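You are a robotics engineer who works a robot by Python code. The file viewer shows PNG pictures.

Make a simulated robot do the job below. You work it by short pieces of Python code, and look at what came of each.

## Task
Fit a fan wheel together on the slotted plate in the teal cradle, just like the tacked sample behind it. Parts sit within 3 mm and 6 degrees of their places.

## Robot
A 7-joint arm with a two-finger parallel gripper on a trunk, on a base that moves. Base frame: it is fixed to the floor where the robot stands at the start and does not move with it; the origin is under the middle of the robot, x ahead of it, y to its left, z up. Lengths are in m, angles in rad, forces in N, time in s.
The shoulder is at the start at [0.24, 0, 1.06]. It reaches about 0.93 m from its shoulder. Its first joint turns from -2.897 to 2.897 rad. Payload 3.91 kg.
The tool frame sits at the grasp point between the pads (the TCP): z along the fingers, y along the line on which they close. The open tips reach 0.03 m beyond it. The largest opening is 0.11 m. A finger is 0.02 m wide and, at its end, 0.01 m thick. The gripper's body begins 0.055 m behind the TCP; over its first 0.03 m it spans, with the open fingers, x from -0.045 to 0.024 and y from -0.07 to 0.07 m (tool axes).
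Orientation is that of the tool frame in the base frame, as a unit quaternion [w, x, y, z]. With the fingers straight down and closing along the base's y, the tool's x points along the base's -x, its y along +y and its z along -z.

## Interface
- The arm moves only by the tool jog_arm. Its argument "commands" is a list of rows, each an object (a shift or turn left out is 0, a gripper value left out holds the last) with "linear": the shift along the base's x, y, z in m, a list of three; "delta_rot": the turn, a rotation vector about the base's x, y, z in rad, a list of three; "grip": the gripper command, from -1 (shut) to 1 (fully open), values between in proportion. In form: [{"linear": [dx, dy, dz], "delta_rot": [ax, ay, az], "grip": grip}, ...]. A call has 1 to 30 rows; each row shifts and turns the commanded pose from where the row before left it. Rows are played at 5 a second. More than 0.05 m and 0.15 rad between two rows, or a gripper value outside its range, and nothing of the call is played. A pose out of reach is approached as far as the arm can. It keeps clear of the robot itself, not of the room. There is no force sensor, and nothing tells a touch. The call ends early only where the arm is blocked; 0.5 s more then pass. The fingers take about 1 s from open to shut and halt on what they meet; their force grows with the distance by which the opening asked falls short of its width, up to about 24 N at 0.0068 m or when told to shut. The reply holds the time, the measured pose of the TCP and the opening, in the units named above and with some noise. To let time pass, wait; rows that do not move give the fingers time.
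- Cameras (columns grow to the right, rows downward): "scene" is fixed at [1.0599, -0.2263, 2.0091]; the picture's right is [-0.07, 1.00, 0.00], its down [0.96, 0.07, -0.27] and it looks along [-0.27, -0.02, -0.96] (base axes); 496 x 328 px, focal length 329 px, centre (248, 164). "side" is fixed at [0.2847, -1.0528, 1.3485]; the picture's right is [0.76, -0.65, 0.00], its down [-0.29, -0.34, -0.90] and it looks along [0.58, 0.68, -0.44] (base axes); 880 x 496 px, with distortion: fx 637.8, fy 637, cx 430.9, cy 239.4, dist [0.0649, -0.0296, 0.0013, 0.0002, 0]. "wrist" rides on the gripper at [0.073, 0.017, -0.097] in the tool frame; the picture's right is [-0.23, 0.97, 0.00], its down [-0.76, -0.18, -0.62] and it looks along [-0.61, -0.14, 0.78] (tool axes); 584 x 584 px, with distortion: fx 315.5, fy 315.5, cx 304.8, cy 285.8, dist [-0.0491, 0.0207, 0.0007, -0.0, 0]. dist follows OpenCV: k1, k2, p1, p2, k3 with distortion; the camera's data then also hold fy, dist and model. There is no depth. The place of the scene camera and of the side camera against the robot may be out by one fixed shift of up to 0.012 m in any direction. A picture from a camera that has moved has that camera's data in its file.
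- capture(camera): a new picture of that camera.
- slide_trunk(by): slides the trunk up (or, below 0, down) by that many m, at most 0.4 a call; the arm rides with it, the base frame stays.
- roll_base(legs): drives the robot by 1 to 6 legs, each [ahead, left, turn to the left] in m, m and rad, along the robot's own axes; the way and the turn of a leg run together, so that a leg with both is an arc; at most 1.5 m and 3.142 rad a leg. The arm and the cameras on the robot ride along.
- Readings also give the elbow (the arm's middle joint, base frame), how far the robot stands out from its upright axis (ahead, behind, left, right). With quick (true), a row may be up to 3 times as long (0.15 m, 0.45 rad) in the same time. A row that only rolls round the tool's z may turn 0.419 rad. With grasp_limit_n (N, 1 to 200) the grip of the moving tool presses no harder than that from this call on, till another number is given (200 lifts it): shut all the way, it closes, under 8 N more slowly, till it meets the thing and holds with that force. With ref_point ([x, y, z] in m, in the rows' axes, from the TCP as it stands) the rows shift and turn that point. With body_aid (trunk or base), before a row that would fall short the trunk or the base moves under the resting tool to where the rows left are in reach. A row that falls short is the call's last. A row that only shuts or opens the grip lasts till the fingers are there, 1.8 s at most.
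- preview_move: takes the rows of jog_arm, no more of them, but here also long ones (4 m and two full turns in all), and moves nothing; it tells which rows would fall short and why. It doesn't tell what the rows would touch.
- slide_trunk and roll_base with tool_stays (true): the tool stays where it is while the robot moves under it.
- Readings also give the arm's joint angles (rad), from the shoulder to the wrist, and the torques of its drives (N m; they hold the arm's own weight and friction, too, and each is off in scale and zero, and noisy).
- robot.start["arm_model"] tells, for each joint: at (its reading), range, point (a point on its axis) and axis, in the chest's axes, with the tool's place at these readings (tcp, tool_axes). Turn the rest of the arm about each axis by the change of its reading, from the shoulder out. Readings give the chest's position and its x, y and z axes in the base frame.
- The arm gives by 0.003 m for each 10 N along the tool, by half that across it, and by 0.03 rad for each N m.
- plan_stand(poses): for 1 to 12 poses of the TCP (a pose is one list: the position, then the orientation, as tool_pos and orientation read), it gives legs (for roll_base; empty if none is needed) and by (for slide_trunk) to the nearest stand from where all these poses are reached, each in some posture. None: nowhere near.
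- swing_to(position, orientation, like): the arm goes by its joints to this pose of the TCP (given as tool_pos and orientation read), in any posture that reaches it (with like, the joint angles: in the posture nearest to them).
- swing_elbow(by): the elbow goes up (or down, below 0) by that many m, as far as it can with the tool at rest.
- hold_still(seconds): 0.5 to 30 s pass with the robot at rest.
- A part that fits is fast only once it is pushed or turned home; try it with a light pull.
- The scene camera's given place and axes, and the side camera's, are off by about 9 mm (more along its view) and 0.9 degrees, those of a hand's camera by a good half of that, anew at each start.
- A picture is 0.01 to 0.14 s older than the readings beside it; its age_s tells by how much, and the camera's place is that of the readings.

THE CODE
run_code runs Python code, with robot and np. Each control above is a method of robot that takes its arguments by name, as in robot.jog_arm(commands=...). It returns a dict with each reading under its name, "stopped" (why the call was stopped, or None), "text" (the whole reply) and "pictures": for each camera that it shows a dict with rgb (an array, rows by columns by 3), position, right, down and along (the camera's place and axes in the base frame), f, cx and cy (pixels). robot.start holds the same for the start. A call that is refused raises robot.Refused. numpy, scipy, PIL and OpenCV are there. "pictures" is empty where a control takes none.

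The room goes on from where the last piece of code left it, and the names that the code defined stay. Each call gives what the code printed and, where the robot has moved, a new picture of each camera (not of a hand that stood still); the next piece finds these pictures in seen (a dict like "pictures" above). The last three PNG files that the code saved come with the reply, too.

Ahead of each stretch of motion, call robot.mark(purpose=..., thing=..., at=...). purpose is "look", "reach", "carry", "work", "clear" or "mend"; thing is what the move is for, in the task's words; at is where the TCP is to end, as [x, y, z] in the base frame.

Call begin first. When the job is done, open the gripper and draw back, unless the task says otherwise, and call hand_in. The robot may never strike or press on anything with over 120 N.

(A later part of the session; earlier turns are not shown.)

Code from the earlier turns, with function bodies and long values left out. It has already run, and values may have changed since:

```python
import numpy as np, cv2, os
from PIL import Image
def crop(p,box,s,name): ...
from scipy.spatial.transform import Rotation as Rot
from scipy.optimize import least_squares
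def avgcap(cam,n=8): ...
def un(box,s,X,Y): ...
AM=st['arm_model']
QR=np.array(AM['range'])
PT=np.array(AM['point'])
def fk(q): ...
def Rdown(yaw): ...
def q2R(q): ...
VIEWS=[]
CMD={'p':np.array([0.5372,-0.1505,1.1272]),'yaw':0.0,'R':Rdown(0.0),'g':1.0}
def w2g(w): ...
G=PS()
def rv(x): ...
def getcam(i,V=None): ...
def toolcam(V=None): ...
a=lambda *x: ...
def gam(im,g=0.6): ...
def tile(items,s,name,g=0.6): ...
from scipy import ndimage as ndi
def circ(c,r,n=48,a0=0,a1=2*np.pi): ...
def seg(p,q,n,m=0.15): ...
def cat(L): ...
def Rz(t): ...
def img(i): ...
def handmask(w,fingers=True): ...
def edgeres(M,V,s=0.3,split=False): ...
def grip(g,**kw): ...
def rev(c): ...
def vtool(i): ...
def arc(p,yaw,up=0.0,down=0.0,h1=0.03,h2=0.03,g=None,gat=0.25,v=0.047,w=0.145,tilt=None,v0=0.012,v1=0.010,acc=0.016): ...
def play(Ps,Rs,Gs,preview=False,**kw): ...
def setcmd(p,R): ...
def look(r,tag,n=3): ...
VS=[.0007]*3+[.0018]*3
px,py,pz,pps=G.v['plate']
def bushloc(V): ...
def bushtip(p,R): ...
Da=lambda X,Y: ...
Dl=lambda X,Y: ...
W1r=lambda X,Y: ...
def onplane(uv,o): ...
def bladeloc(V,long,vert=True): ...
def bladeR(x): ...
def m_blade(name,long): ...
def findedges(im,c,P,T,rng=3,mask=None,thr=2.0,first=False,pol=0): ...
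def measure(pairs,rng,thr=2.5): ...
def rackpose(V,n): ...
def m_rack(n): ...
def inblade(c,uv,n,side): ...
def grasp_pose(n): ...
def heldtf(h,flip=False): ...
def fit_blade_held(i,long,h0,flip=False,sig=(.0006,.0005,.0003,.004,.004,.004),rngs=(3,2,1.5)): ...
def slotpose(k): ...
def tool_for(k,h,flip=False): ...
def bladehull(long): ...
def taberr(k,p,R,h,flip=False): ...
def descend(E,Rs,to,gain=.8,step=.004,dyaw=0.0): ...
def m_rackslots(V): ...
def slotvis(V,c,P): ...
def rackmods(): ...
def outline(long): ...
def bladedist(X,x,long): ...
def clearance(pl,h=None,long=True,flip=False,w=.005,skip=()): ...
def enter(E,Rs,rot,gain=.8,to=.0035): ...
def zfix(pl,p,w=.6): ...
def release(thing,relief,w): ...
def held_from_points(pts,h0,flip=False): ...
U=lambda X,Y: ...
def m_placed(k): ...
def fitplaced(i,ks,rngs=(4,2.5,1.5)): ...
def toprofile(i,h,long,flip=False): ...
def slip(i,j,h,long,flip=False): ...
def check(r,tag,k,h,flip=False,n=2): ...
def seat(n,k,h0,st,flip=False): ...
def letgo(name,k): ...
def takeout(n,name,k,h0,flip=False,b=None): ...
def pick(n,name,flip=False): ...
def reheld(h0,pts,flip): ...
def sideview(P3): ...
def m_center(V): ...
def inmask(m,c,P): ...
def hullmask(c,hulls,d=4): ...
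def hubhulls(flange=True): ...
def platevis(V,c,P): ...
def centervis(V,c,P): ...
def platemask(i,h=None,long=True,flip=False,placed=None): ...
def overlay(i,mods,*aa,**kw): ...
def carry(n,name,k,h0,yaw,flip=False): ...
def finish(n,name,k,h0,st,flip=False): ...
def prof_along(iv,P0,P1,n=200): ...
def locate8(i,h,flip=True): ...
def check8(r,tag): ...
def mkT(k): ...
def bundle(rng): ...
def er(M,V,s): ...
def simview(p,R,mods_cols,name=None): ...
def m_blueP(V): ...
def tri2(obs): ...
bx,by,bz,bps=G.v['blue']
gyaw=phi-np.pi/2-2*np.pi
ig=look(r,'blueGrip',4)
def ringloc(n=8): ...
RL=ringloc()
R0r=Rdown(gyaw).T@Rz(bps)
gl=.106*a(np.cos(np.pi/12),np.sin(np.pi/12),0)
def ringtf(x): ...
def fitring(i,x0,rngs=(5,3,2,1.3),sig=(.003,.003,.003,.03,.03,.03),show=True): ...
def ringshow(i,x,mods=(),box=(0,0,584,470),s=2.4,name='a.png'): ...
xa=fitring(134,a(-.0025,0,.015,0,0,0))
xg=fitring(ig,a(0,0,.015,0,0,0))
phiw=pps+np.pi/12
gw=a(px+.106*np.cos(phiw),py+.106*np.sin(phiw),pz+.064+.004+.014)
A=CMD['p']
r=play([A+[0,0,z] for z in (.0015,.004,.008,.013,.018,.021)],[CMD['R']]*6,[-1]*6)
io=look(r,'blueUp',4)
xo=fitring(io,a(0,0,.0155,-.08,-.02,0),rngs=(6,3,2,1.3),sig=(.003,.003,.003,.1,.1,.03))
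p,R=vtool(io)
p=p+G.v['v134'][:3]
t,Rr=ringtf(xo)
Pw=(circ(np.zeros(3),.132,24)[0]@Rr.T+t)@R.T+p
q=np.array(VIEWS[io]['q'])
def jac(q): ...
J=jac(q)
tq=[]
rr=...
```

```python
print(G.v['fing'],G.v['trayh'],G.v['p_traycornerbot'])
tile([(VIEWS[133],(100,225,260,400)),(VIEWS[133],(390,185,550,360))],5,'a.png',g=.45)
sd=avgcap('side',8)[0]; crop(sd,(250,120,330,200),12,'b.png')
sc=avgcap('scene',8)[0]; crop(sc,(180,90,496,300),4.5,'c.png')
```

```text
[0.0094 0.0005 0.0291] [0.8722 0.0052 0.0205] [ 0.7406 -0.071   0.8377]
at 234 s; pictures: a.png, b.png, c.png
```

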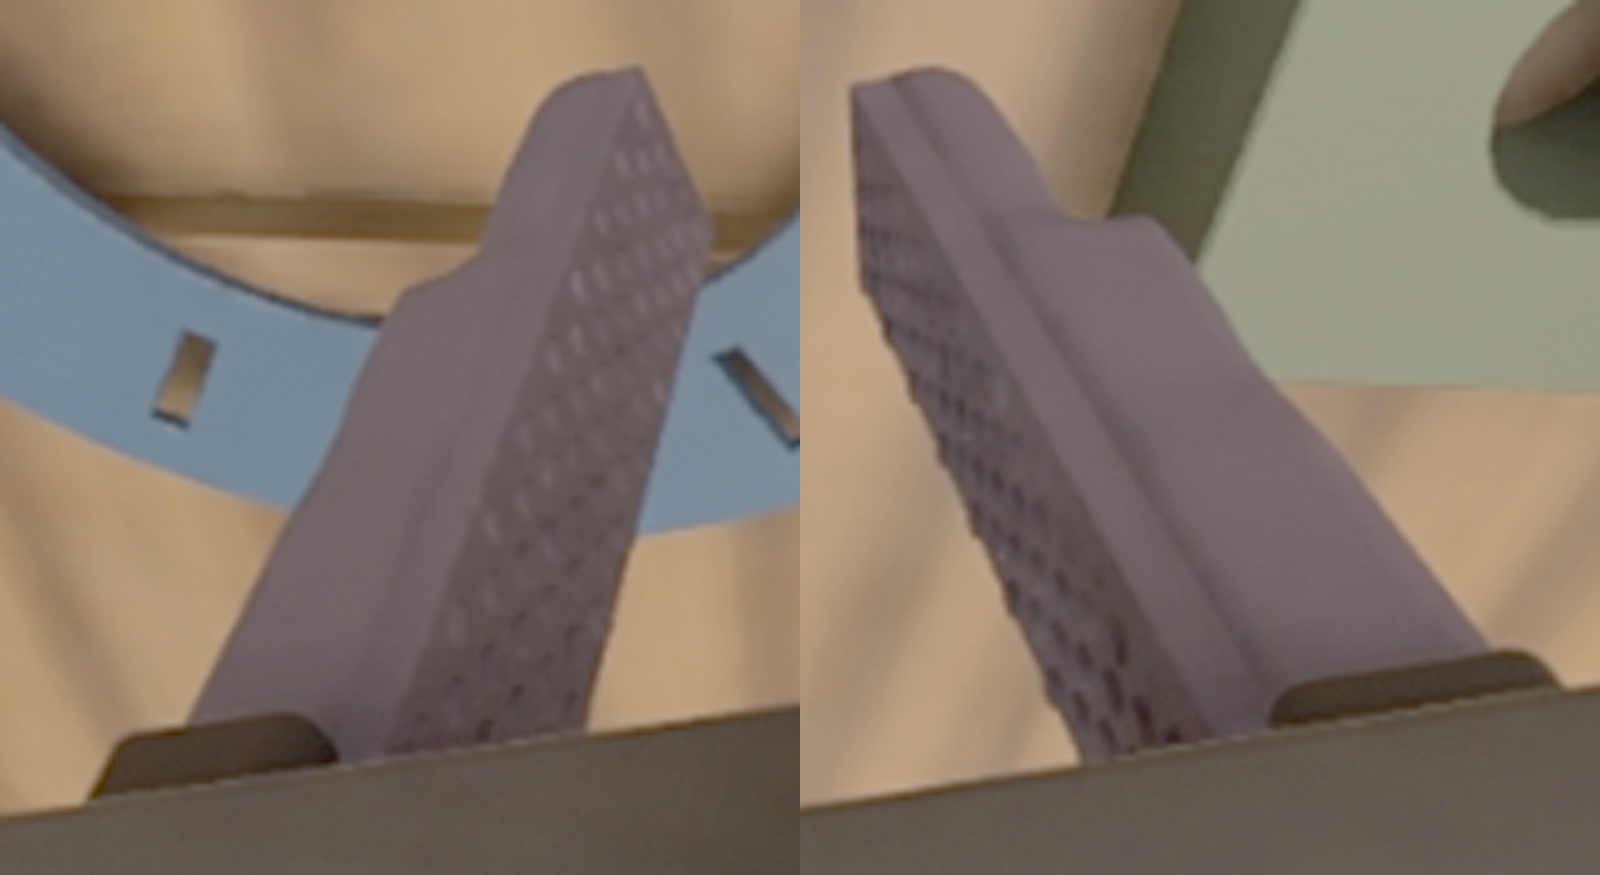

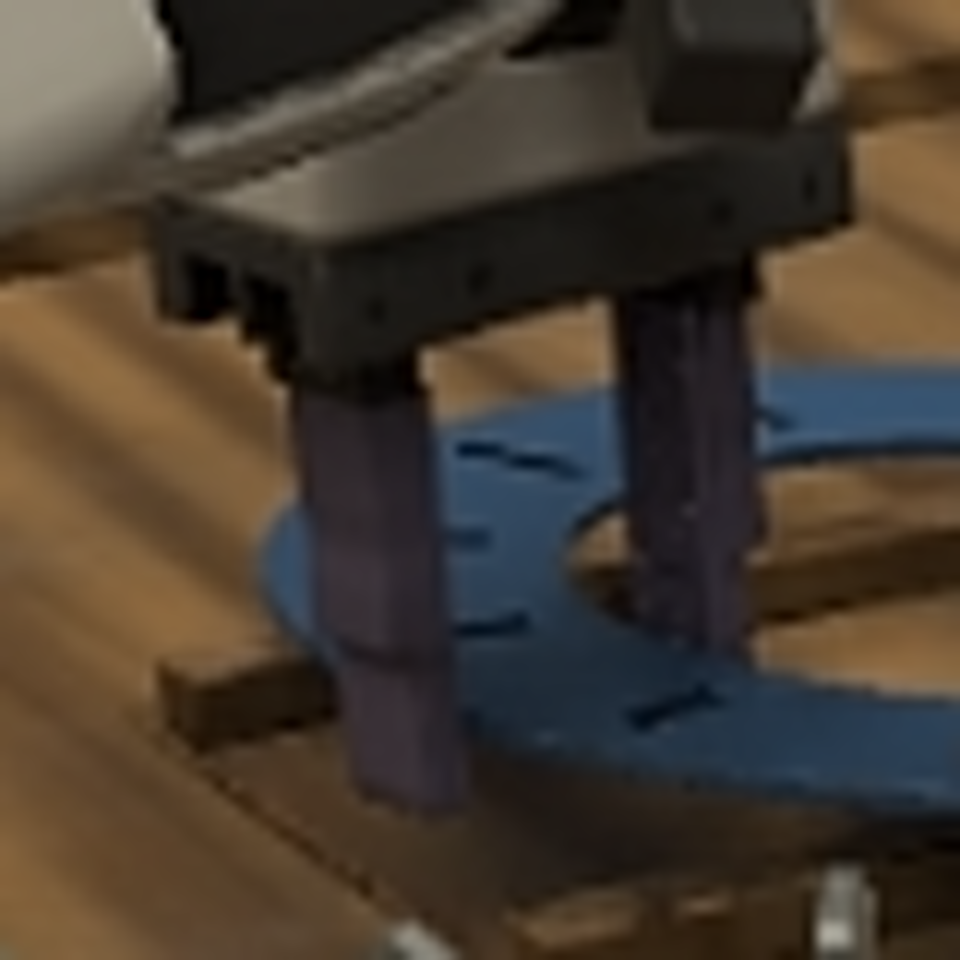

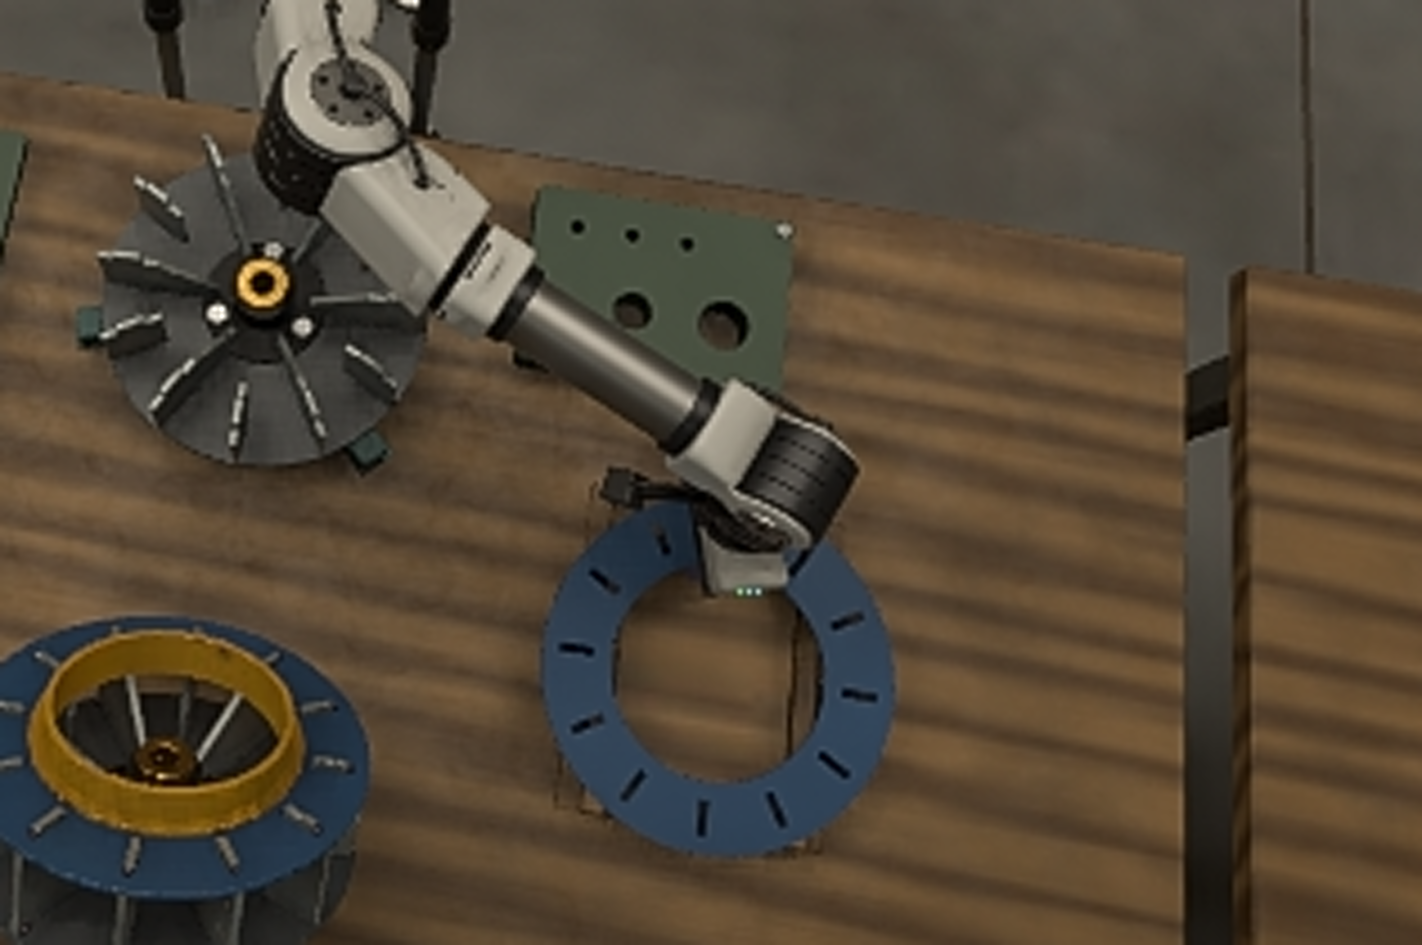

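```python
c=toolcam(); w=VIEWS[133]['width']
def onx(u,xv): d=np.ravel(c.ray(np.array(u))); return c.pos+d*(xv-c.pos[0])/d[0]
for nm,X,Y in [('tip pad',852,88),('tip back',975,88),('thin end',1055,205),('step',1148,218),('back',1195,265),('back',1270,380),('back',1330,445),('back',1410,550),('back',1487,648),('pad base',1215,735),('mount',1545,665)]:
    print(nm,[((onx(un((390,185,550,360),5,X-800,Y),xv)-a(0,w/2,0))*1e3).round(1)[1:] for xv in (.0095,.008)])
for nm,X,Y in [('tip pad',640,68),('tip back',545,100),('thin end',480,252),('step',405,292),('back',360,375),('back',315,485),('back',270,555),('back',190,722),('pad base',380,755),('mount',125,738)]:
    print(nm,[((onx(un((100,225,260,400),5,X,Y),xv)+a(0,w/2,0))*1e3).round(1)[1:] for xv in (.0095,.011)])
cc=getcam('scene'); bx_=(180,90,496,300)
for nm,X,Y,z in [('edge',0,72,.838),('edge',800,195,.838),('corner',1186,257,.838),('end',1184,900,.838),('t2',1247,268,.838),('tray',543,187,.872),('tray',795,222,.872),('tray',778,400,.872)]: print(nm,cc.onz(np.array(un(bx_,4.5,X,Y)),z).round(3))
cw=getcam(133); Tb=lambda P:(Rz(-(bps-np.pi))@(P-a(bx,by,0))).round(4)
for nm,X,Y,z in [('board R',896,87,.840),('batR out',889,173,.8563),('batR in',880,243,.8563),('batL in',822,666,.8563),('batL out',818,703,.8563),('board L?',815,712,.840),('board edge',845,480,.840),('tray top',1135,565,.872),('tray top',1110,625,.872),('tray top',1400,632,.872),('tray top',1350,5,.872),('tray bot',1272,5,.838),('tray bot',1090,540,.838)]:
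    P=cw.onz(np.array(un((0,0,584,470),2.4,X,Y)),z); print(nm,P.round(4),Tb(P))
# weights: torque change between grip and lift
def wr(i0,i1):
    J=jac(np.array(VIEWS[i1]['q'])); d=np.array(VIEWS[i1]['tq'])-np.array(VIEWS[i0]['tq']); return (d[1]/J[2,1]).round(1),(d[2]/J[2,2]).round(1)
for i0,i1 in [(56,57),(64,65),(72,73),(81,82),(90,91),(98,99),(106,107),(115,116),(127,128),(135,136)]: print(VIEWS[i1]['tag'],wr(i0,i1))
for i0,i1 in [(55,54),(63,62),(71,70),(80,79),(89,88),(97,96),(105,104),(114,113),(122,121),(134,133)]: print(VIEWS[i1]['tag'],wr(i0,i1))
```

```text
tip pad [array([ 0.8, 28.4]), array([ 1.5, 31.4])]
tip back [array([ 9.7, 24. ]), array([10.5, 26.9])]
thin end [array([9.5, 4.2]), array([10.3,  6.6])]
step [array([14.5,  0.3]), array([15.4,  2.6])]
back [array([15. , -6.3]), array([16. , -4.2])]
back [array([ 14.2, -19.4]), array([ 15.1, -17.6])]
back [array([ 14.6, -26. ]), array([ 15.6, -24.3])]
back [array([ 14.5, -35. ]), array([ 15.5, -33.5])]
back [array([ 14.5, -42.2]), array([ 15.5, -41. ])]
pad base [array([  0.9, -44.9]), array([  1.5, -43.7])]
mount [array([ 16.3, -43.8]), array([ 17.3, -42.6])]
tip pad [array([-0.6, 28.6]), array([ 0.6, 25.6])]
tip back [array([-9.4, 26.4]), array([-7.9, 23.5])]
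thin end [array([-8.9,  3.4]), array([-7.5,  1. ])]
step [array([-14.2,  -0.2]), array([-12.7,  -2.5])]
back [array([-14.6,  -9.9]), array([-13., -12.])]
back [array([-13.8, -21.3]), array([-12.3, -23.1])]
back [array([-14.7, -27.4]), array([-13.1, -29.1])]
back [array([-14.5, -40.5]), array([-12.9, -41.8])]
pad base [array([ -0.7, -44.8]), array([  0.5, -46. ])]
mount [array([-18.6, -40.9]), array([-16.9, -42.3])]
edge [ 0.51  -0.528  0.838]
edge [0.572 0.162 0.838]
corner [0.604 0.484 0.838]
end [1.113 0.436 0.838]
t2 [0.61  0.534 0.838]
tray [ 0.596 -0.06   0.872]
tray [0.611 0.147 0.872]
tray [0.762 0.131 0.872]
board R [ 0.8322 -0.0095  0.84  ] [-0.1337 -0.1046  0.84  ]
batR out [0.8355 0.0071 0.8563] [-0.132  -0.0878  0.8563]
batR in [0.8368 0.022  0.8563] [-0.1321 -0.0728  0.8563]
batL in [0.8494 0.1552 0.8563] [-0.1317  0.061   0.8563]
batL out [0.8506 0.1724 0.8563] [-0.132   0.0783  0.8563]
board L? [0.8502 0.1908 0.84  ] [-0.1341  0.0965  0.84  ]
board edge [0.8415 0.0922 0.84  ] [-0.1337 -0.0024  0.84  ]
tray top [0.7565 0.1095 0.872 ] [-0.22    0.0071  0.872 ]
tray top [0.7587 0.1314 0.872 ] [-0.2198  0.029   0.872 ]
tray top [0.662  0.1387 0.872 ] [-0.3168  0.0275  0.872 ]
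tray top [ 0.748  -0.0174  0.872 ] [-0.2168 -0.1201  0.872 ]
tray bot [ 0.7452 -0.02    0.838 ] [-0.2194 -0.123   0.838 ]
tray bot [0.7556 0.119  0.838 ] [-0.2217  0.0164  0.838 ]
L3out (np.float64(3.5), np.float64(2.7))
L4out (np.float64(1.1), np.float64(1.5))
L5out (np.float64(1.5), np.float64(2.5))
S0out (np.float64(2.4), np.float64(0.6))
S1out (np.float64(-0.9), np.float64(1.2))
S2out (np.float64(3.0), np.float64(2.5))
S3out (np.float64(1.9), np.float64(3.0))
S4out (np.float64(2.1), np.float64(2.6))
S5out (np.float64(1.3), np.float64(1.2))
blueUp (np.float64(10.0), np.float64(9.3))
aboveL3 (np.float64(0.4), np.float64(-0.2))
aboveL4 (np.float64(2.6), np.float64(-0.2))
aboveL5 (np.float64(-3.0), np.float64(-0.2))
aboveS0 (np.float64(0.2), np.float64(-1.8))
aboveS1 (np.float64(1.0), np.float64(-0.3))
aboveS2 (np.float64(-0.9), np.float64(-2.0))
aboveS3 (np.float64(1.7), np.float64(-0.4))
aboveS4 (np.float64(1.2), np.float64(-1.0))
aboveS5 (np.float64(1.3), np.float64(-1.4))
aboveBlue (np.float64(-0.6), np.float64(-2.9))
at 234 s; pictures: none, as the robot has not moved
```

```python
def Rside(al,pitch=0.0,roll=0.0):
    z=a(np.cos(al)*np.cos(pitch),np.sin(al)*np.cos(pitch),-np.sin(pitch)); x=a(-np.sin(al),np.cos(al),0); y=np.cross(z,x)
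    return np.stack([x,y,z],1)@Rz(roll)
# ring thickness from the inner wall in view 134
t_,Rr=ringtf(xa); c=toolcam(); im=img(134)
for ang in (228,234,240,246,252):
    u=a(np.cos(np.radians(ang)),np.sin(np.radians(ang)),0); ds=np.arange(-.002,.008,.0005); q=c.proj((u*.0801-np.outer(ds,[0,0,1]))@Rr.T+t_)
    if (q[:,0]>2).all(): print(ang,q[0].round(),np.round(ndi.map_coordinates(im[...,2]-im[...,0],[q[:,1],q[:,0]],order=1)).astype(int))
Lu=np.linalg.norm(PT[3]-PT[1]); Lf=np.linalg.norm(PT[5]-PT[3]); print(Lu,Lf,np.linalg.norm(np.array(AM['tcp'])-PT[5]))
def iks(p,R,chest,n=40,seed=0,q3=None):
    rng=np.random.default_rng(seed); out=[]
    for _ in range(n):
        qs=rng.uniform(QR[:,0],QR[:,1]); qs[0]=rng.uniform(-1,2); qs[1]=1.8; qs[2]=q3 if q3 is not None else -1; qs[3]=1.6
        def f(q):
            t,Rq,_=fk(q); return np.r_[(t+chest-p)*10,Rot.from_matrix(Rq@R.T).as_rotvec()*3,(q[2]-qs[2])]
        r=least_squares(f,qs,bounds=(QR[:,0],QR[:,1]),max_nfev=60)
        if np.linalg.norm(r.fun[:6])<1e-3 and not any(np.abs(r.x-o).max()<.05 for o in out): out.append(r.x)
    return out
cr=a(.981,.112,0); al0=np.radians(-65.2); al1=pps-np.pi-np.pi/4
Pp=a(cr[0]-.105*np.cos(al0),cr[1]-.105*np.sin(al0),.912); Pw_=a(px-.105*np.cos(al1),py-.105*np.sin(al1),.936)
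for base in [(0.08,0.25),(0.08,0.35),(0.15,0.35)]:
    ch=a(base[0]+.1416,base[1],1.06)
    for q3 in (-1.3,-.8):
        print(base,q3)
        for nm,P,R_ in (('pick',Pp,Rside(al0,.06)),('place',Pw_,Rside(al1))):
            for q in iks(P,R_,ch,5,q3=q3): print('   ',nm,q.round(2),'elbow',(fk(q)[2][3]+ch).round(2))
print(r['text'])
```

```text
228 [ 47. 376.] [ 40  38  33  26  21  18  16  16  15  12   6  -2 -10 -16 -19 -21 -23 -24 -26 -28]
234 [ 62. 382.] [ 40  38  33  27  21  17  16  16  15  10   1 -14 -30 -42 -49 -51 -51 -49 -47 -44]
240 [ 77. 387.] [ 39  37  33  27  22  18  17  15  13   4 -10 -28 -43 -54 -60 -62 -64 -66 -66 -66]
246 [ 91. 391.] [-10  -7  -2   3   7  11  13  13  12   2 -12 -30 -46 -56 -62 -64 -67 -69 -70 -71]
252 [105. 394.] [-11 -11 -11 -11 -12 -11 -11 -12 -15 -19 -26 -36 -46 -56 -62 -67 -70 -71 -72 -72]
0.3617416896073772 0.36167784007317894 0.20500121950856776
(0.08, 0.25) -1.3
    place [ 2.17  0.31 -1.3   2.26  0.   -0.77  1.86] elbow [0.28 0.13 0.72]
(0.08, 0.25) -0.8
    pick [ 0.28  0.69 -0.8   1.54  2.07  1.78 -0.44] elbow [0.57 0.21 0.8 ]
    pick [ 0.28  0.69 -0.8   1.54 -1.07 -1.78  2.71] elbow [0.57 0.21 0.8 ]
    place [ 1.75  0.14 -0.8   2.26  0.1  -0.78  1.6 ] elbow [0.33 0.17 0.71]
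(0.08, 0.35) -1.3
    pick [ 0.72  0.95 -1.3   1.62  2.49  1.87 -0.24] elbow [0.57 0.18 0.86]
    pick [ 0.72  0.95 -1.3   1.62 -0.65 -1.87  2.9 ] elbow [0.57 0.18 0.86]
    place [ 2.11  0.7  -1.3   1.98  0.01 -0.63  2.24] elbow [0.23 0.13 0.79]
(0.08, 0.35) -0.8
    pick [ 0.48  0.65 -0.8   1.62  2.12  1.62 -0.47] elbow [0.54 0.26 0.79]
    pick [ 0.48  0.65 -0.8   1.62 -1.02 -1.62  2.67] elbow [0.54 0.26 0.79]
    place [ 1.79  0.41 -0.8   1.98  0.24 -0.67  1.68] elbow [0.31 0.18 0.74]
(0.15, 0.35) -1.3
    pick [ 0.85  0.75 -1.3   1.88  2.3   1.88 -0.41] elbow [0.58 0.18 0.8 ]
    pick [ 0.85  0.75 -1.3   1.88 -0.84 -1.88  2.73] elbow [0.58 0.18 0.8 ]
    place [ 2.31  0.61 -1.3   2.07  0.29 -0.59  1.92] elbow [0.27 0.17 0.77]
    place [ 2.31  0.61 -1.3   2.07 -2.85  0.59 -1.22] elbow [0.27 0.17 0.77]
(0.15, 0.35) -0.8
    pick [ 0.56  0.45 -0.8   1.88  2.02  1.59 -0.6 ] elbow [0.56 0.28 0.75]
    pick [ 0.56  0.45 -0.8   1.88 -1.12 -1.6   2.54] elbow [0.56 0.28 0.75]
    place [ 1.97  0.33 -0.8   2.07  0.48 -0.72  1.44] elbow [0.36 0.21 0.73]
time_s: 233.7
tool_pos: [0.8717, 0.0645, 0.895]
orientation: [0.002, 0.764, -0.646, -0.001]
width: 0.0517
joint angles: [-0.075, 1.77, -1.803, 1.031, -1.278, 1.484, 2.473]
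joint torques: [1.08, 26.2, 14.07, -2.89, -0.53, -0.34, -0.08]
elbow: [0.6719, -0.2333, 1.1222]
joints allow a turn about the tool's z of: [0.524, -5.411]
trunk travel left (down, up): [-0.575, 0.107]
robot x, y, heading: [0.0767, -0.2951, 0.002]
stands out: [0.852, 0.34, 0.409, 0.34]
chest position: [0.2174, -0.2941, 1.061]
chest axes: [[1.0, 0.001, -0.0007], [-0.001, 1.0, -0.0003], [0.0007, 0.0003, 1.0]]
at 234 s; pictures: none, as the robot has not moved
```

```python
def ikz(p,R,chest,ez,qs):
    def f(q):
        t,Rq,pts=fk(q); return np.r_[(t+chest-p)*10,Rot.from_matrix(Rq@R.T).as_rotvec()*3,(pts[3,2]+chest[2]-ez)*.3,(q-qs)*1e-3]
    r=least_squares(f,np.clip(qs,QR[:,0]+1e-3,QR[:,1]-1e-3),bounds=(QR[:,0],QR[:,1]),max_nfev=80); return r.x,np.linalg.norm(r.fun[:6])
for base in [(0.05,0.25),(0.08,0.35),(0.15,0.35),(0.15,0.45)]:
    ch=a(base[0]+.1416,base[1],1.06)
    for ez in (1.05,1.12,1.2):
        print(base,ez)
        for qs in (a(.7,1.7,-1.9,1.5,-2.5,1.7,0),a(.7,1.7,-1.9,1.5,.3,-1.7,3),a(.7,1.7,-1.9,1.5,2.8,1.7,0)):
            q,e=ikz(Pp,Rside(al0,.06),ch,ez,qs)
            if e>1e-3: continue
            el=fk(q)[2][3]+ch; q2=q
            for f_ in np.linspace(.2,1,5): q2,e2=ikz(Pp+(Pw_-Pp)*f_,Rside(al0+(al1-al0)*f_),ch,ez,q2)
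            print('   pick',q.round(2),el.round(2),' place',q2.round(2),(fk(q2)[2][3]+ch).round(2),round(e2,3))
```

```text
(0.05, 0.25) 1.05
   pick [ 0.38  1.68 -2.07  1.41 -2.62  2.01  0.56] [0.64 0.15 1.08]  place [ 1.2   2.16 -2.57  2.12 -2.86  1.54  1.08] [ 0.42 -0.04  1.24] 0.936
(0.05, 0.25) 1.12
   pick [ 0.29  1.8  -2.26  1.41 -2.4   1.92  0.69] [0.64 0.17 1.12]  place [ 1.2   2.16 -2.57  2.12 -2.86  1.54  1.08] [ 0.42 -0.04  1.24] 0.936
(0.05, 0.25) 1.2
   pick [ 0.12  1.95 -2.57  1.41 -2.1   1.75  0.83] [0.64 0.23 1.16]  place [ 1.2   2.16 -2.57  2.12 -2.86  1.54  1.08] [ 0.42 -0.04  1.24] 0.936
(0.08, 0.35) 1.05
   pick [ 0.68  1.61 -1.96  1.62 -2.86  2.    0.46] [0.62 0.15 1.06]  place [ 1.64  0.36 -0.61  1.98 -2.86  0.69 -1.58] [0.33 0.2  0.73] 0.004
   pick [ 0.76  1.22 -1.59  1.62  2.86  2.    0.03] [0.59 0.14 0.94]  place [ 2.08  1.58 -1.91  1.98  2.72  0.85  0.42] [0.18 0.02 1.05] 0.0
(0.08, 0.35) 1.12
   pick [ 0.58  1.79 -2.17  1.62 -2.58  1.91  0.67] [0.63 0.18 1.12]  place [ 1.64  0.36 -0.62  1.98 -2.86  0.69 -1.58] [0.33 0.2  0.73] 0.004
(0.08, 0.35) 1.2
   pick [ 0.34  2.02 -2.57  1.62 -2.21  1.69  0.91] [0.65 0.26 1.19]  place [ 1.64  0.36 -0.62  1.98 -2.86  0.69 -1.58] [0.33 0.19 0.73] 0.005
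(0.15, 0.35) 1.05
(0.15, 0.35) 1.12
   pick [ 0.64  1.88 -2.22  1.88 -2.5   2.01  0.83] [0.69 0.16 1.15]  place [ 2.32  0.62 -1.32  2.07 -2.86  0.59 -1.2 ] [0.27 0.17 0.77] 0.008
(0.15, 0.35) 1.2
   pick [ 0.48  2.04 -2.44  1.88 -2.27  1.86  1.  ] [0.7  0.22 1.2 ]  place [ 2.32  0.63 -1.32  2.07 -2.86  0.59 -1.19] [0.27 0.17 0.77] 0.009
(0.15, 0.45) 1.05
   pick [ 0.97  1.72 -2.05  1.88 -2.86  1.92  0.56] [0.62 0.17 1.1 ]  place [ 2.18  0.92 -1.3   1.73 -2.86  0.38 -0.95] [0.25 0.19 0.85] 0.005
   pick [ 1.11  1.24 -1.69  1.88  2.86  1.92  0.03] [0.57 0.16 0.94]  place [ 2.16  1.57 -1.89  1.73  2.52  0.54  0.65] [0.22 0.13 1.05] 0.0
(0.15, 0.45) 1.12
   pick [ 0.92  1.79 -2.12  1.88 -2.77  1.9   0.64] [0.63 0.18 1.12]  place [ 2.18  0.92 -1.3   1.72 -2.86  0.38 -0.95] [0.25 0.19 0.85] 0.006
(0.15, 0.45) 1.2
   pick [ 0.69  2.04 -2.44  1.88 -2.45  1.73  0.94] [0.66 0.25 1.2 ]  place [ 2.18  0.92 -1.31  1.72 -2.86  0.38 -0.95] [0.25 0.19 0.85] 0.008
at 234 s; pictures: none, as the robot has not moved
```

```python
def marg(q): return np.minimum(q-QR[:,0],QR[:,1]-q).min()
for base in [(0.05,0.35),(0.12,0.35),(0.12,0.45),(0.2,0.45),(0.12,0.55),(0.2,0.55)]:
    ch=a(base[0]+.1416,base[1],1.06)
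    for ez in (1.10,1.17):
        q,e=ikz(Pp,Rside(al0,.06),ch,ez,a(.6,1.8,-2.2,1.6,.6,-1.8,-2.4)); el=fk(q)[2][3]+ch
        print(base,ez,'pick',q.round(2),el.round(2),round(e,3))
        for al in (al1,al1+np.pi/6):
            q2=q; mm=9
            for f_ in np.linspace(.2,1,5):
                al_=al0+(al-al0)*f_; cc_=cr+(a(px,py,0)-cr)*f_; q2,e2=ikz(a(cc_[0]-.105*np.cos(al_),cc_[1]-.105*np.sin(al_),.98 if f_<1 else .936),Rside(al_),ch,ez,q2); mm=min(mm,marg(q2))
            print('        place',round(np.degrees(al)),q2.round(2),(fk(q2)[2][3]+ch).round(2),round(e2,3),'margin',round(mm,2))
```

```text
(0.05, 0.35) 1.1 pick [ 0.55  1.73 -2.13  1.49  0.5  -1.87 -2.56] [0.61 0.19 1.1 ] 0.0
        place -50 [ 1.93  1.72 -2.02  1.93 -0.39 -0.94 -2.54] [0.2 0.  1.1] 0.0 margin 0.11
        place -20 [ 2.03  1.73 -2.06  1.6  -1.74 -0.51 -1.28] [0.16 0.02 1.1 ] 0.0 margin 0.19
(0.05, 0.35) 1.17 pick [ 0.33  1.96 -2.53  1.49  0.89 -1.67 -2.31] [0.62 0.26 1.17] 0.0
        place -50 [ 1.79  1.94 -2.23  1.93 -0.37 -1.03 -2.26] [0.24 0.01 1.17] 0.0 margin 0.18
        place -20 [ 1.86  1.95 -2.39  1.6  -1.46 -0.79 -1.29] [0.22 0.01 1.17] 0.0 margin 0.18
(0.12, 0.35) 1.1 pick [ 0.66  1.79 -2.13  1.77  0.52 -2.01 -2.45] [0.66 0.15 1.12] 0.0
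        place -50 [ 2.13  1.72 -2.02  2.04 -0.5  -0.87 -2.51] [0.2  0.03 1.1 ] 0.0 margin 0.0
        place -20 [ 2.19  1.73 -2.05  1.65 -1.95 -0.55 -1.12] [0.18 0.04 1.1 ] 0.0 margin 0.09
(0.12, 0.35) 1.17 pick [ 0.53  1.95 -2.34  1.77  0.76 -1.88 -2.27] [0.67 0.2  1.17] 0.0
        place -50 [ 1.99  1.94 -2.21  2.04 -0.51 -0.99 -2.24] [0.25 0.03 1.17] 0.0 margin 0.05
        place -20 [ 2.02  1.95 -2.35  1.65 -1.62 -0.82 -1.21] [0.23 0.03 1.17] 0.0 margin 0.13
(0.12, 0.45) 1.1 pick [ 0.9   1.73 -2.07  1.77  0.32 -1.87 -2.58] [0.61 0.19 1.1 ] 0.0
        place -50 [ 2.03  1.73 -2.04  1.69 -0.62 -0.67 -2.29] [0.23 0.11 1.1 ] 0.0 margin 0.2
        place -20 [ 1.94  1.74 -2.23  1.18 -2.04 -0.76 -0.8 ] [0.26 0.11 1.1 ] 0.0 margin 0.2
(0.12, 0.45) 1.17 pick [ 0.73  1.95 -2.34  1.77  0.6  -1.74 -2.33] [0.63 0.24 1.17] 0.0
        place -50 [ 1.86  1.95 -2.33  1.69 -0.62 -0.83 -1.97] [0.29 0.11 1.17] 0.0 margin 0.22
        place -20 [ 1.79  1.88 -2.57  1.18 -1.69 -0.95 -0.87] [0.3  0.1  1.14] 0.0 margin 0.0
(0.2, 0.45) 1.1 pick [ 1.06  1.73 -2.06  2.05  0.25 -2.   -2.55] [0.65 0.15 1.1 ] 0.0
        place -50 [ 2.22  1.73 -2.03  1.76 -0.8  -0.6  -2.18] [0.25 0.14 1.1 ] 0.0 margin 0.17
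        place -20 [ 2.07  1.74 -2.22  1.19 -2.17 -0.85 -0.72] [0.29 0.12 1.1 ] 0.0 margin 0.19
(0.2, 0.45) 1.17 pick [ 0.91  1.94 -2.25  2.05  0.51 -1.91 -2.29] [0.67 0.2  1.17] 0.0
        place -50 [ 2.06  1.95 -2.29  1.76 -0.8  -0.79 -1.89] [0.3  0.13 1.17] 0.0 margin 0.19
        place -20 [ 1.92  1.88 -2.57  1.19 -1.8  -1.04 -0.82] [0.34 0.11 1.14] 0.0 margin 0.0
(0.12, 0.55) 1.1 pick [ 1.05  1.73 -2.08  1.69  0.24 -1.65 -2.61] [0.57 0.25 1.1 ] 0.0
        place -50 [ 1.83  1.74 -2.18  1.26 -0.88 -0.53 -1.83] [0.3 0.2 1.1] 0.0 margin 0.21
        place -20 [ 1.57  1.45 -2.08  0.2  -2.54 -1.04 -0.25] [0.39 0.19 1.  ] 0.106 margin 0.17
(0.12, 0.55) 1.17 pick [ 0.87  1.95 -2.38  1.69  0.5  -1.55 -2.35] [0.6  0.3  1.17] 0.0
        place -50 [ 1.65  1.91 -2.57  1.26 -0.78 -0.71 -1.55] [0.35 0.2  1.15] 0.0 margin 0.0
        place -20 [ 1.54  1.49 -2.55  0.21 -2.05 -1.07 -0.29] [0.39 0.19 1.  ] 0.106 margin 0.02
(0.2, 0.55) 1.1 pick [ 1.24  1.73 -2.06  1.96  0.14 -1.76 -2.61] [0.59 0.22 1.1 ] 0.0
        place -50 [ 2.01  1.74 -2.15  1.34 -1.1  -0.51 -1.7 ] [0.32 0.21 1.1 ] 0.0 margin 0.2
        place -20 [ 1.68  1.45 -2.11  0.2  -2.54 -1.15 -0.24] [0.43 0.19 1.  ] 0.086 margin 0.17
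(0.2, 0.55) 1.17 pick [ 1.09  1.94 -2.27  1.96  0.36 -1.7  -2.35] [0.62 0.26 1.17] 0.0
        place -50 [ 1.8   1.94 -2.57  1.34 -0.94 -0.75 -1.44] [0.38 0.21 1.16] 0.0 margin 0.0
        place -20 [ 1.66  1.49 -2.49  0.21 -2.13 -1.17 -0.27] [0.43 0.19 1.  ] 0.086 margin 0.07
at 234 s; pictures: none, as the robot has not moved
```

```python
Tz=Rz(bps-np.pi); piv=a(bx,by,0)+Tz@a(.117,-.005,0); piv[2]=.8563
p,R=vtool(io); t,Rr=ringtf(xo); nz=(R@Rr)[:,2]; tl=np.cross(nz,[0,0,1.]); print('untilt',tl)
A=CMD['p'].copy(); RA=CMD['R'].copy(); C0=A+a(0,0,-.0022); RC0=rv([0,.009,0])@RA
Ps=[];Rs_=[]
for s,u in zip((0,.06,.18,.34,.52,.70,.85,.95,1,1),(0,.03,.08,.15,.25,.38,.54,.72,.9,1)):
    D=Rz(np.radians(-15)*s)@rv(tl*u*.93); Ps.append(piv+D@(C0-piv)+a(0,0,.0012*(1-u**4))); Rs_.append(D@RC0)
print(np.array(Ps).round(4)); print(play(Ps,Rs_,[-1]*10,preview=True)['text'])
robot.mark(purpose='mend',thing='blue cover ring',at=Ps[-1].tolist())
r=play(Ps,Rs_,[-1]*10); i=look(r,'blueDown',3); print(r['joint torques'])
xd=fitring(i,xo,rngs=(10,6,3,2,1.3),sig=(.003,.003,.003,.1,.1,.05)); ringshow(i,xd)
p,R=vtool(i); t,Rr=ringtf(xd); print('centre',p+R@t,Tb(p+R@t),'normal',(R@Rr)[:,2])
crop(robot.capture(camera='side')['pictures']['side'],(240,110,430,230),7,'b.png')
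```

```text
untilt [-0.0063 -0.0761  0.    ]
[[0.8701 0.067  0.8957]
 [0.8701 0.0705 0.8952]
 [0.8702 0.0774 0.8945]
 [0.8706 0.0867 0.8934]
 [0.8716 0.0971 0.8918]
 [0.873  0.1075 0.8897]
 [0.8744 0.1161 0.8871]
 [0.8754 0.1219 0.8841]
 [0.8758 0.1248 0.8808]
 [0.8757 0.1249 0.8788]]
every row is in reach
t 235.9 n 10 pos [0.8754, 0.1239, 0.8806] err mm [-0.3 -1.   1.8] rot mrad [  4. -20.   1.] w 0.0518 stopped None q [-0.26  1.74 -1.86  0.84 -1.33  1.44  2.73] elb [0.6543, -0.1696, 1.1097]
[0.6, 23.39, 11.36, -2.98, -0.05, 0.07, -0.17]
ring in tool [  0.    -0.14  16.61 -89.67 -11.    -9.57] sd [0.02 0.03 0.05 0.45 0.82 0.27] med 0.28 163 centre [  -1.06 -105.71   26.1 ]
centre [0.9832 0.1142 0.8627] [0.0054 0.0324 0.8627] normal [ 0.009  -0.0008  1.    ]
at 236 s; pictures: scene, wrist, side, a.png, b.png
```

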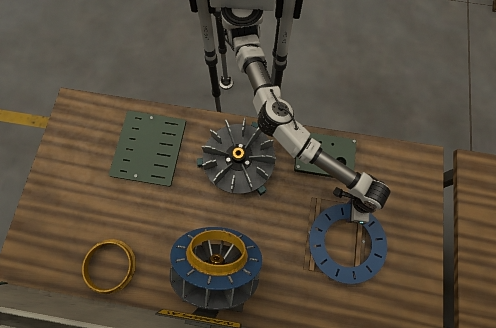

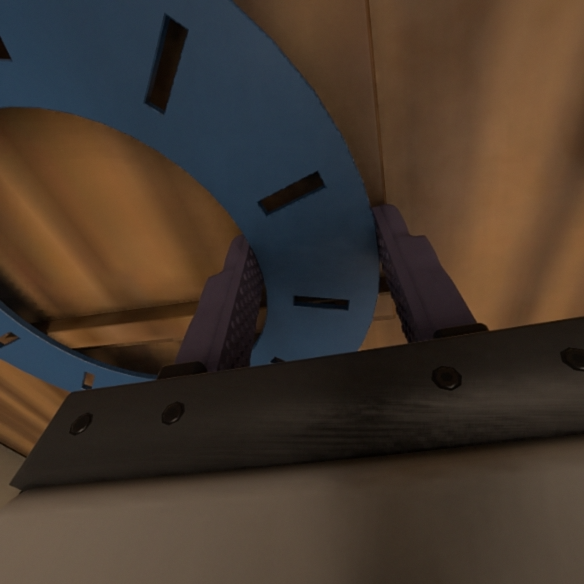

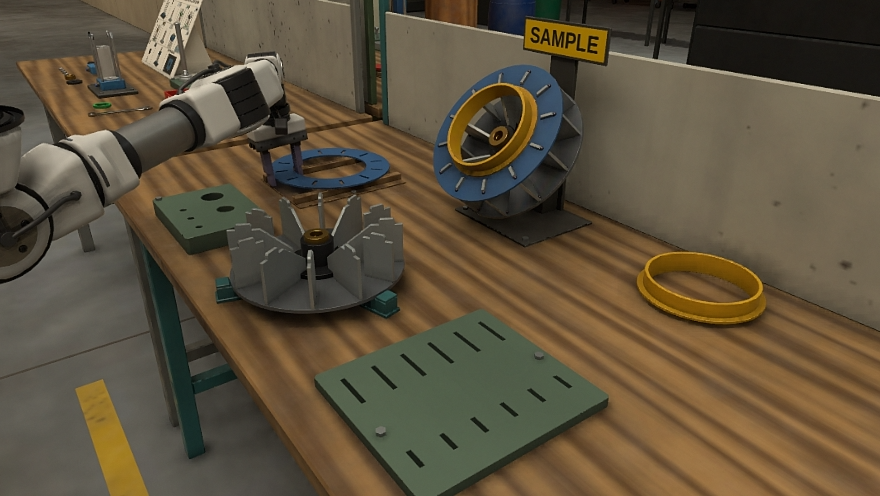

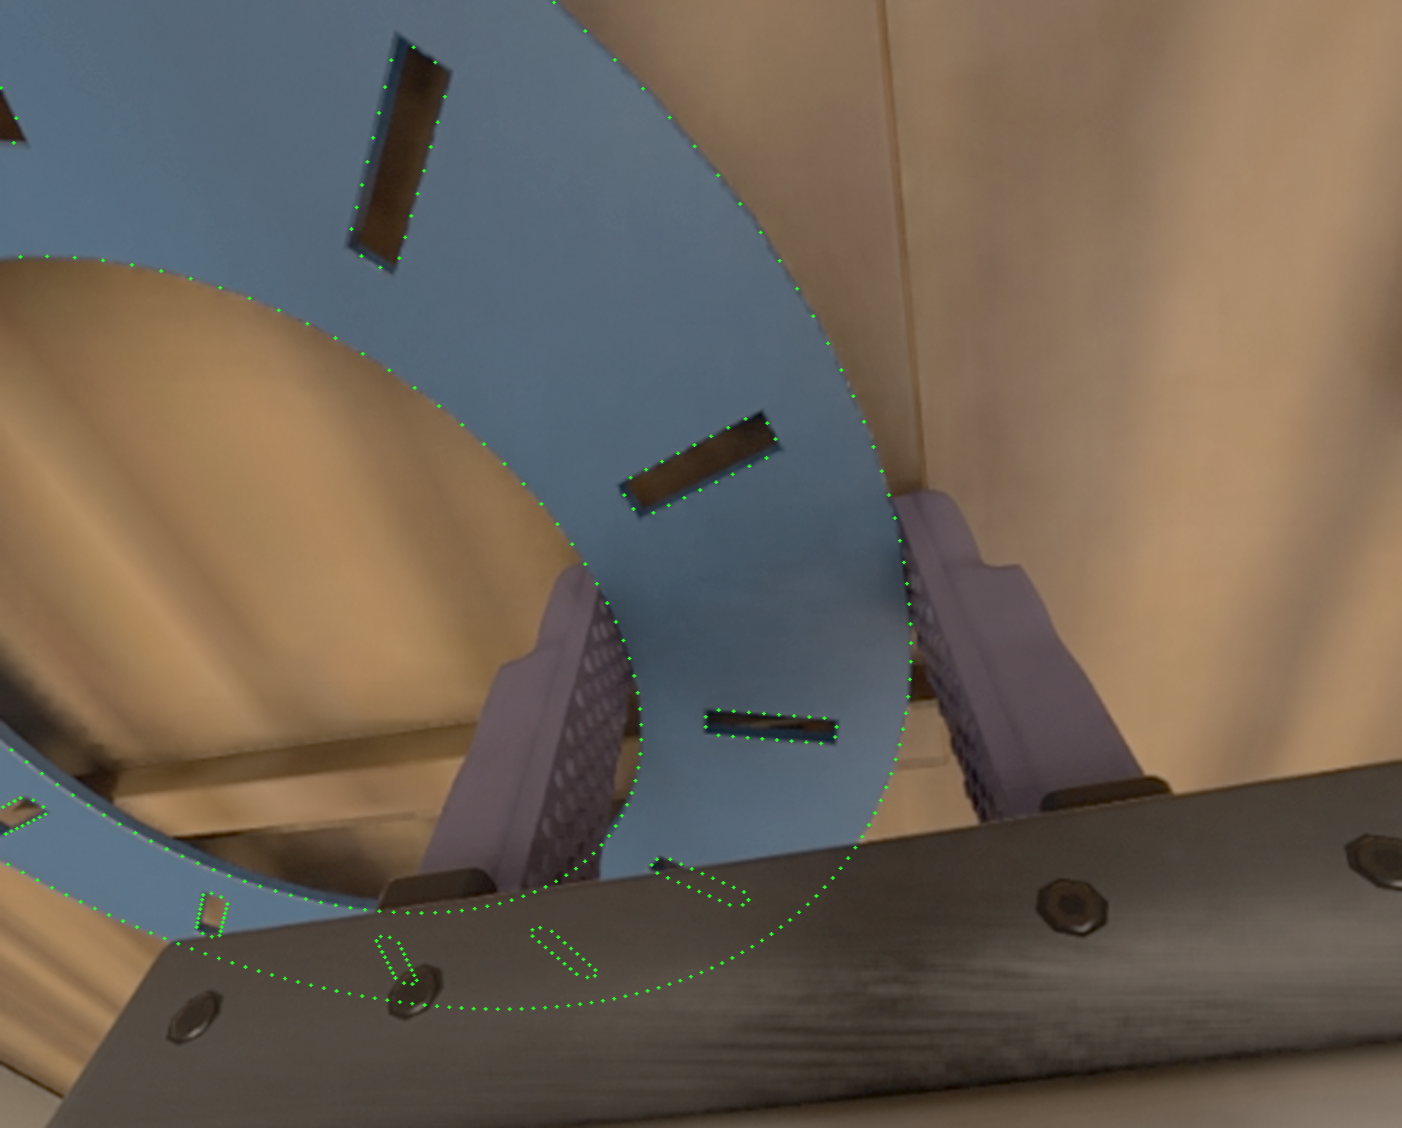

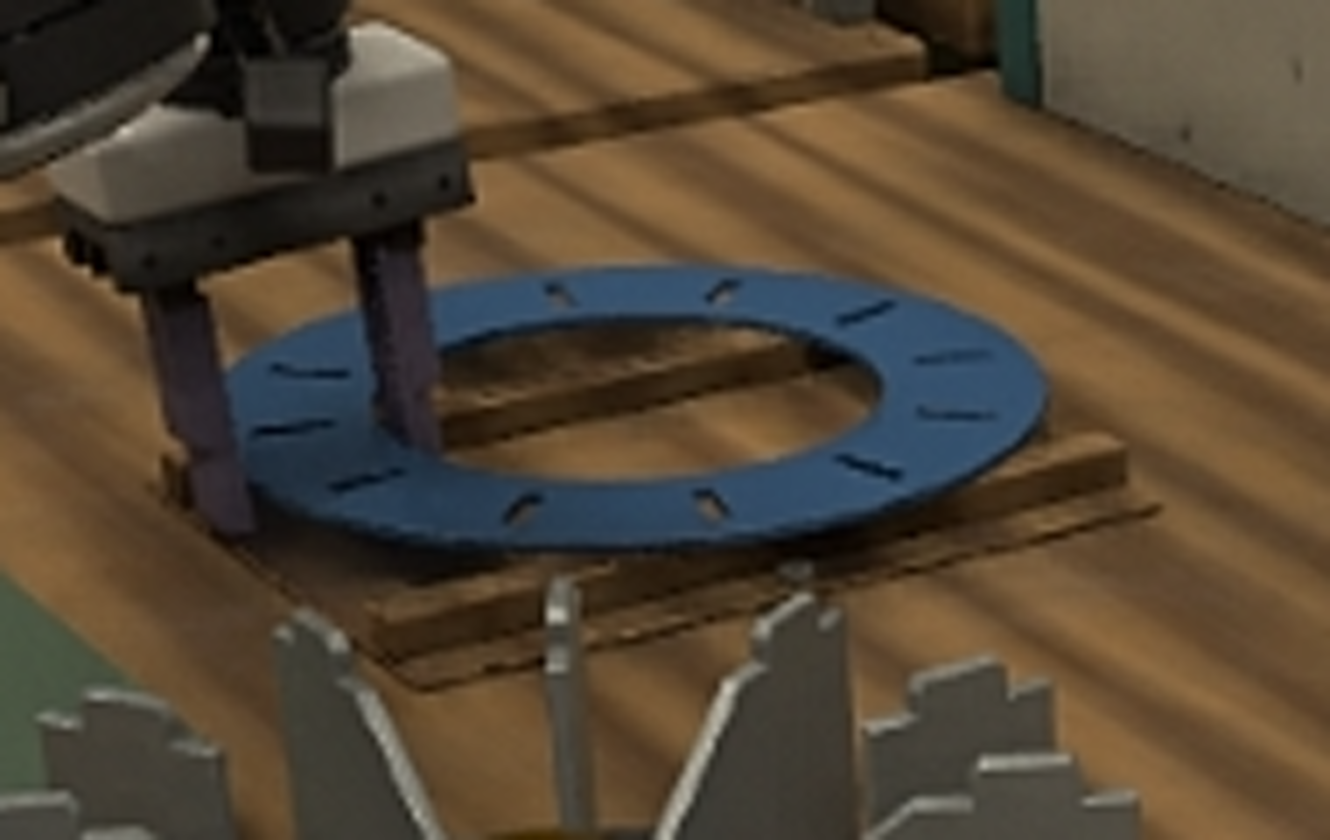

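```python
A=CMD['p'].copy(); RA=CMD['R']
r=play([A+[0,0,-.0015],A+[0,0,-.0025]],[RA]*2,[-1]*2); print(r['joint torques'])
robot.mark(purpose='clear',thing='blue cover ring',at=[float(A[0]),float(A[1]),1.02])
r=grip(w2g(.07)); print(r['joint torques']); i=look(r,'blueFree',3); xd=fitring(i,xd,rngs=(6,3,2,1.3),sig=(.003,.003,.003,.1,.1,.05))
p,R=vtool(i); t,Rr=ringtf(xd); print('centre',p+R@t,Tb(p+R@t),'normal',(R@Rr)[:,2],'yaw',np.arctan2((R@Rr)[1,0],(R@Rr)[0,0]))
blue2=np.r_[p+R@t,np.arctan2((R@Rr)[1,0],(R@Rr)[0,0])]
pl=arc(a(.86,.16,1.03),CMD['yaw']+.25,up=.035,h1=.04,h2=.0,g=1.0,gat=.05,v1=.02); print(play(*pl,preview=True)['text'])
r=play(*pl)
robot.mark(purpose='reach',thing='blue cover ring',at=[.937,.21,.912])
r=robot.roll_base(legs=[[0.025,0.745,0.0]],tool_stays=True); print(r['text'])
```

```text
t 236.7 n 2 pos [0.8766, 0.1224, 0.878] err mm [ 0.9 -2.5  1.7] rot mrad [  5. -27.   1.] w 0.0518 stopped None q [-0.25  1.74 -1.87  0.86 -1.34  1.44  2.74] elb [0.654, -0.172, 1.1067]
[0.01, 22.14, 11.03, -2.98, 0.17, 0.35, -0.27]
grip t 237.4 w 0.0694 pos [0.8753, 0.1244, 0.8751] None
[-0.15, 21.48, 9.84, -2.42, -0.06, 0.08, -0.08]
ring in tool [  0.05  -0.71  14.77 -85.37 -12.25 -13.8 ] sd [0.03 0.02 0.05 0.53 1.03 0.46] med 0.28 151 centre [  -1.47 -106.31   23.8 ]
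centre [0.9834 0.1149 0.8588] [0.0054 0.0331 0.8588] normal [ 0.0226 -0.0001  0.9997] yaw 2.8040306130451107
would fall short: row 5 (row 5: the arm is stretched; short by 0.008 m and 0.017 rad; the last pose is in reach with the trunk moved by 0.05 m; with body_aid the robot looks for a place from which the rows are in reach)
t 238.9 n 5 pos [0.8639, 0.1535, 1.0149] err mm [  3.9  -6.5 -15.1] rot mrad [ -1. -10. -29.] w 0.1096 stopped None q [-0.55  1.83 -1.81  0.29 -1.28  1.75  2.27] elb [0.5995, -0.0833, 1.1468]
time_s: 253.8
tool_pos: [0.8648, 0.1208, 1.0147]
orientation: [-0.003, 0.746, -0.666, 0.005]
width: 0.1096
joint angles: [1.187, 1.895, -1.562, 1.281, -1.264, 1.66, 1.557]
joint torques: [-0.33, 17.74, 12.39, -1.99, -0.05, -0.05, -0.11]
elbow: [0.5032, 0.1175, 1.1752]
trunk travel left (down, up): [-0.574, 0.109]
robot x, y, heading: [0.1086, 0.4284, -0.012]
stands out: [0.832, 0.34, 0.34, 0.399]
chest position: [0.2479, 0.4262, 1.0588]
chest axes: [[0.9999, -0.0134, 0.0002], [0.0134, 0.9999, 0.0002], [-0.0002, -0.0002, 1.0]]
at 254 s; pictures: scene, wrist, side
```

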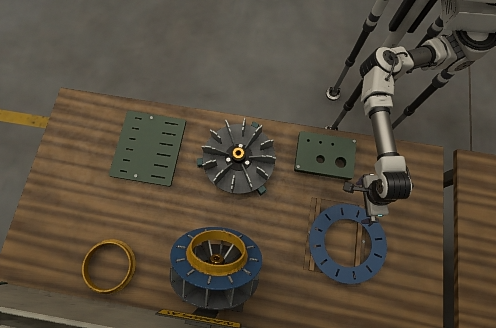

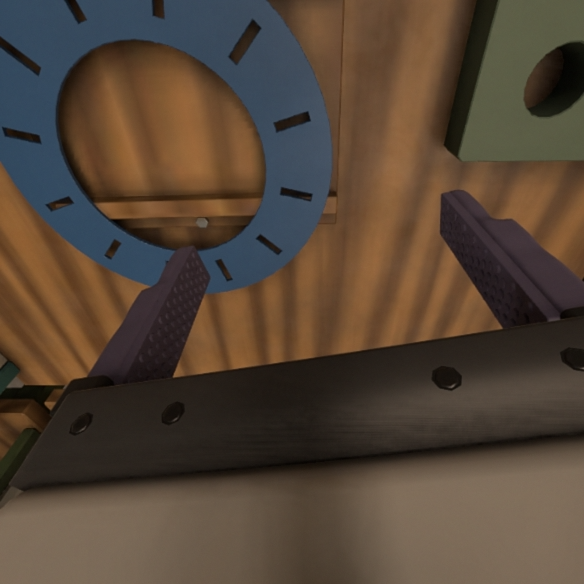

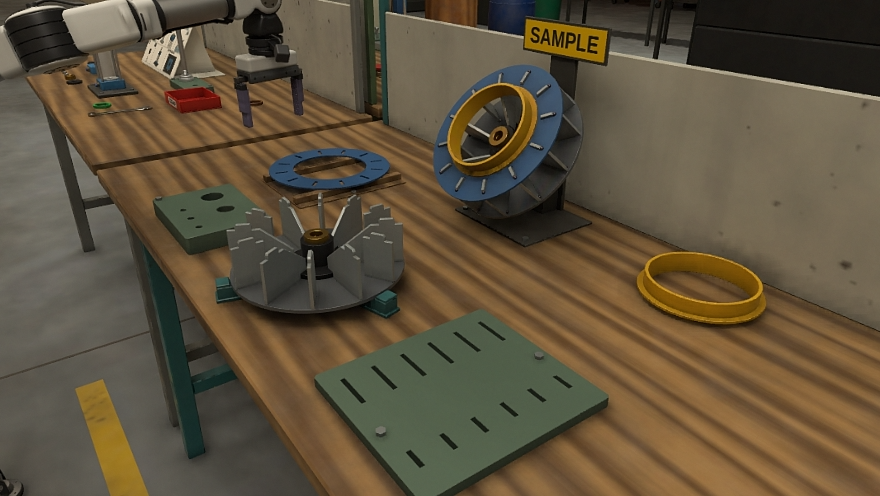

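```python
setcmd(r['tool_pos'],q2R(r['orientation'])); CMD['g']=1.0
i=look(r,'afterRoll',4); iR=i
G.add('v%d'%i,np.zeros(6),VS)
G.add('blue2',np.r_[blue2[:2],.8603,blue2[3],0,0],[.01,.01,.005,.03,.03,.03])
def m_blue2(V):
    x=V['blue2']; Rr=rv([x[4],x[5],0])@Rz(x[3]); return RL[0][::2]@Rr.T+x[:3],RL[1][::2]@Rr.T
for rng in (8,5,3,2,1.3):
    M=measure([(i,m_blue2)],rng); G.solve(['blue2'],lambda V:edgeres(M,V),fs=1.5 if rng<4 else 5)
print(G.v['blue2'],np.median(np.abs(edgeres(M,G.v,1))),len(edgeres(M,G.v,1)))
overlay(i,[m_blue2],(0,0,584,330),2.6,'a.png')
cw=getcam(133)
P=np.array([cw.onz(np.array(un((0,0,584,470),2.4,X,Y)),z) for X,Y,z in [(822,666,.8563),(818,703,.8563),(1110,625,.872),(1090,540,.838)]])
print(getcam(i).proj(P).round(1))
crop(VIEWS[i],(290,120,500,240),7,'b.png')
```

```text
[ 0.983   0.1127  0.8607  2.8025 -0.001  -0.0011] 0.15086890775933381 201
[[336.3 195.8]
 [336.1 214.5]
 [458.1 161.9]
 [448.9 132.8]]
at 254 s; pictures: a.png, b.png
```

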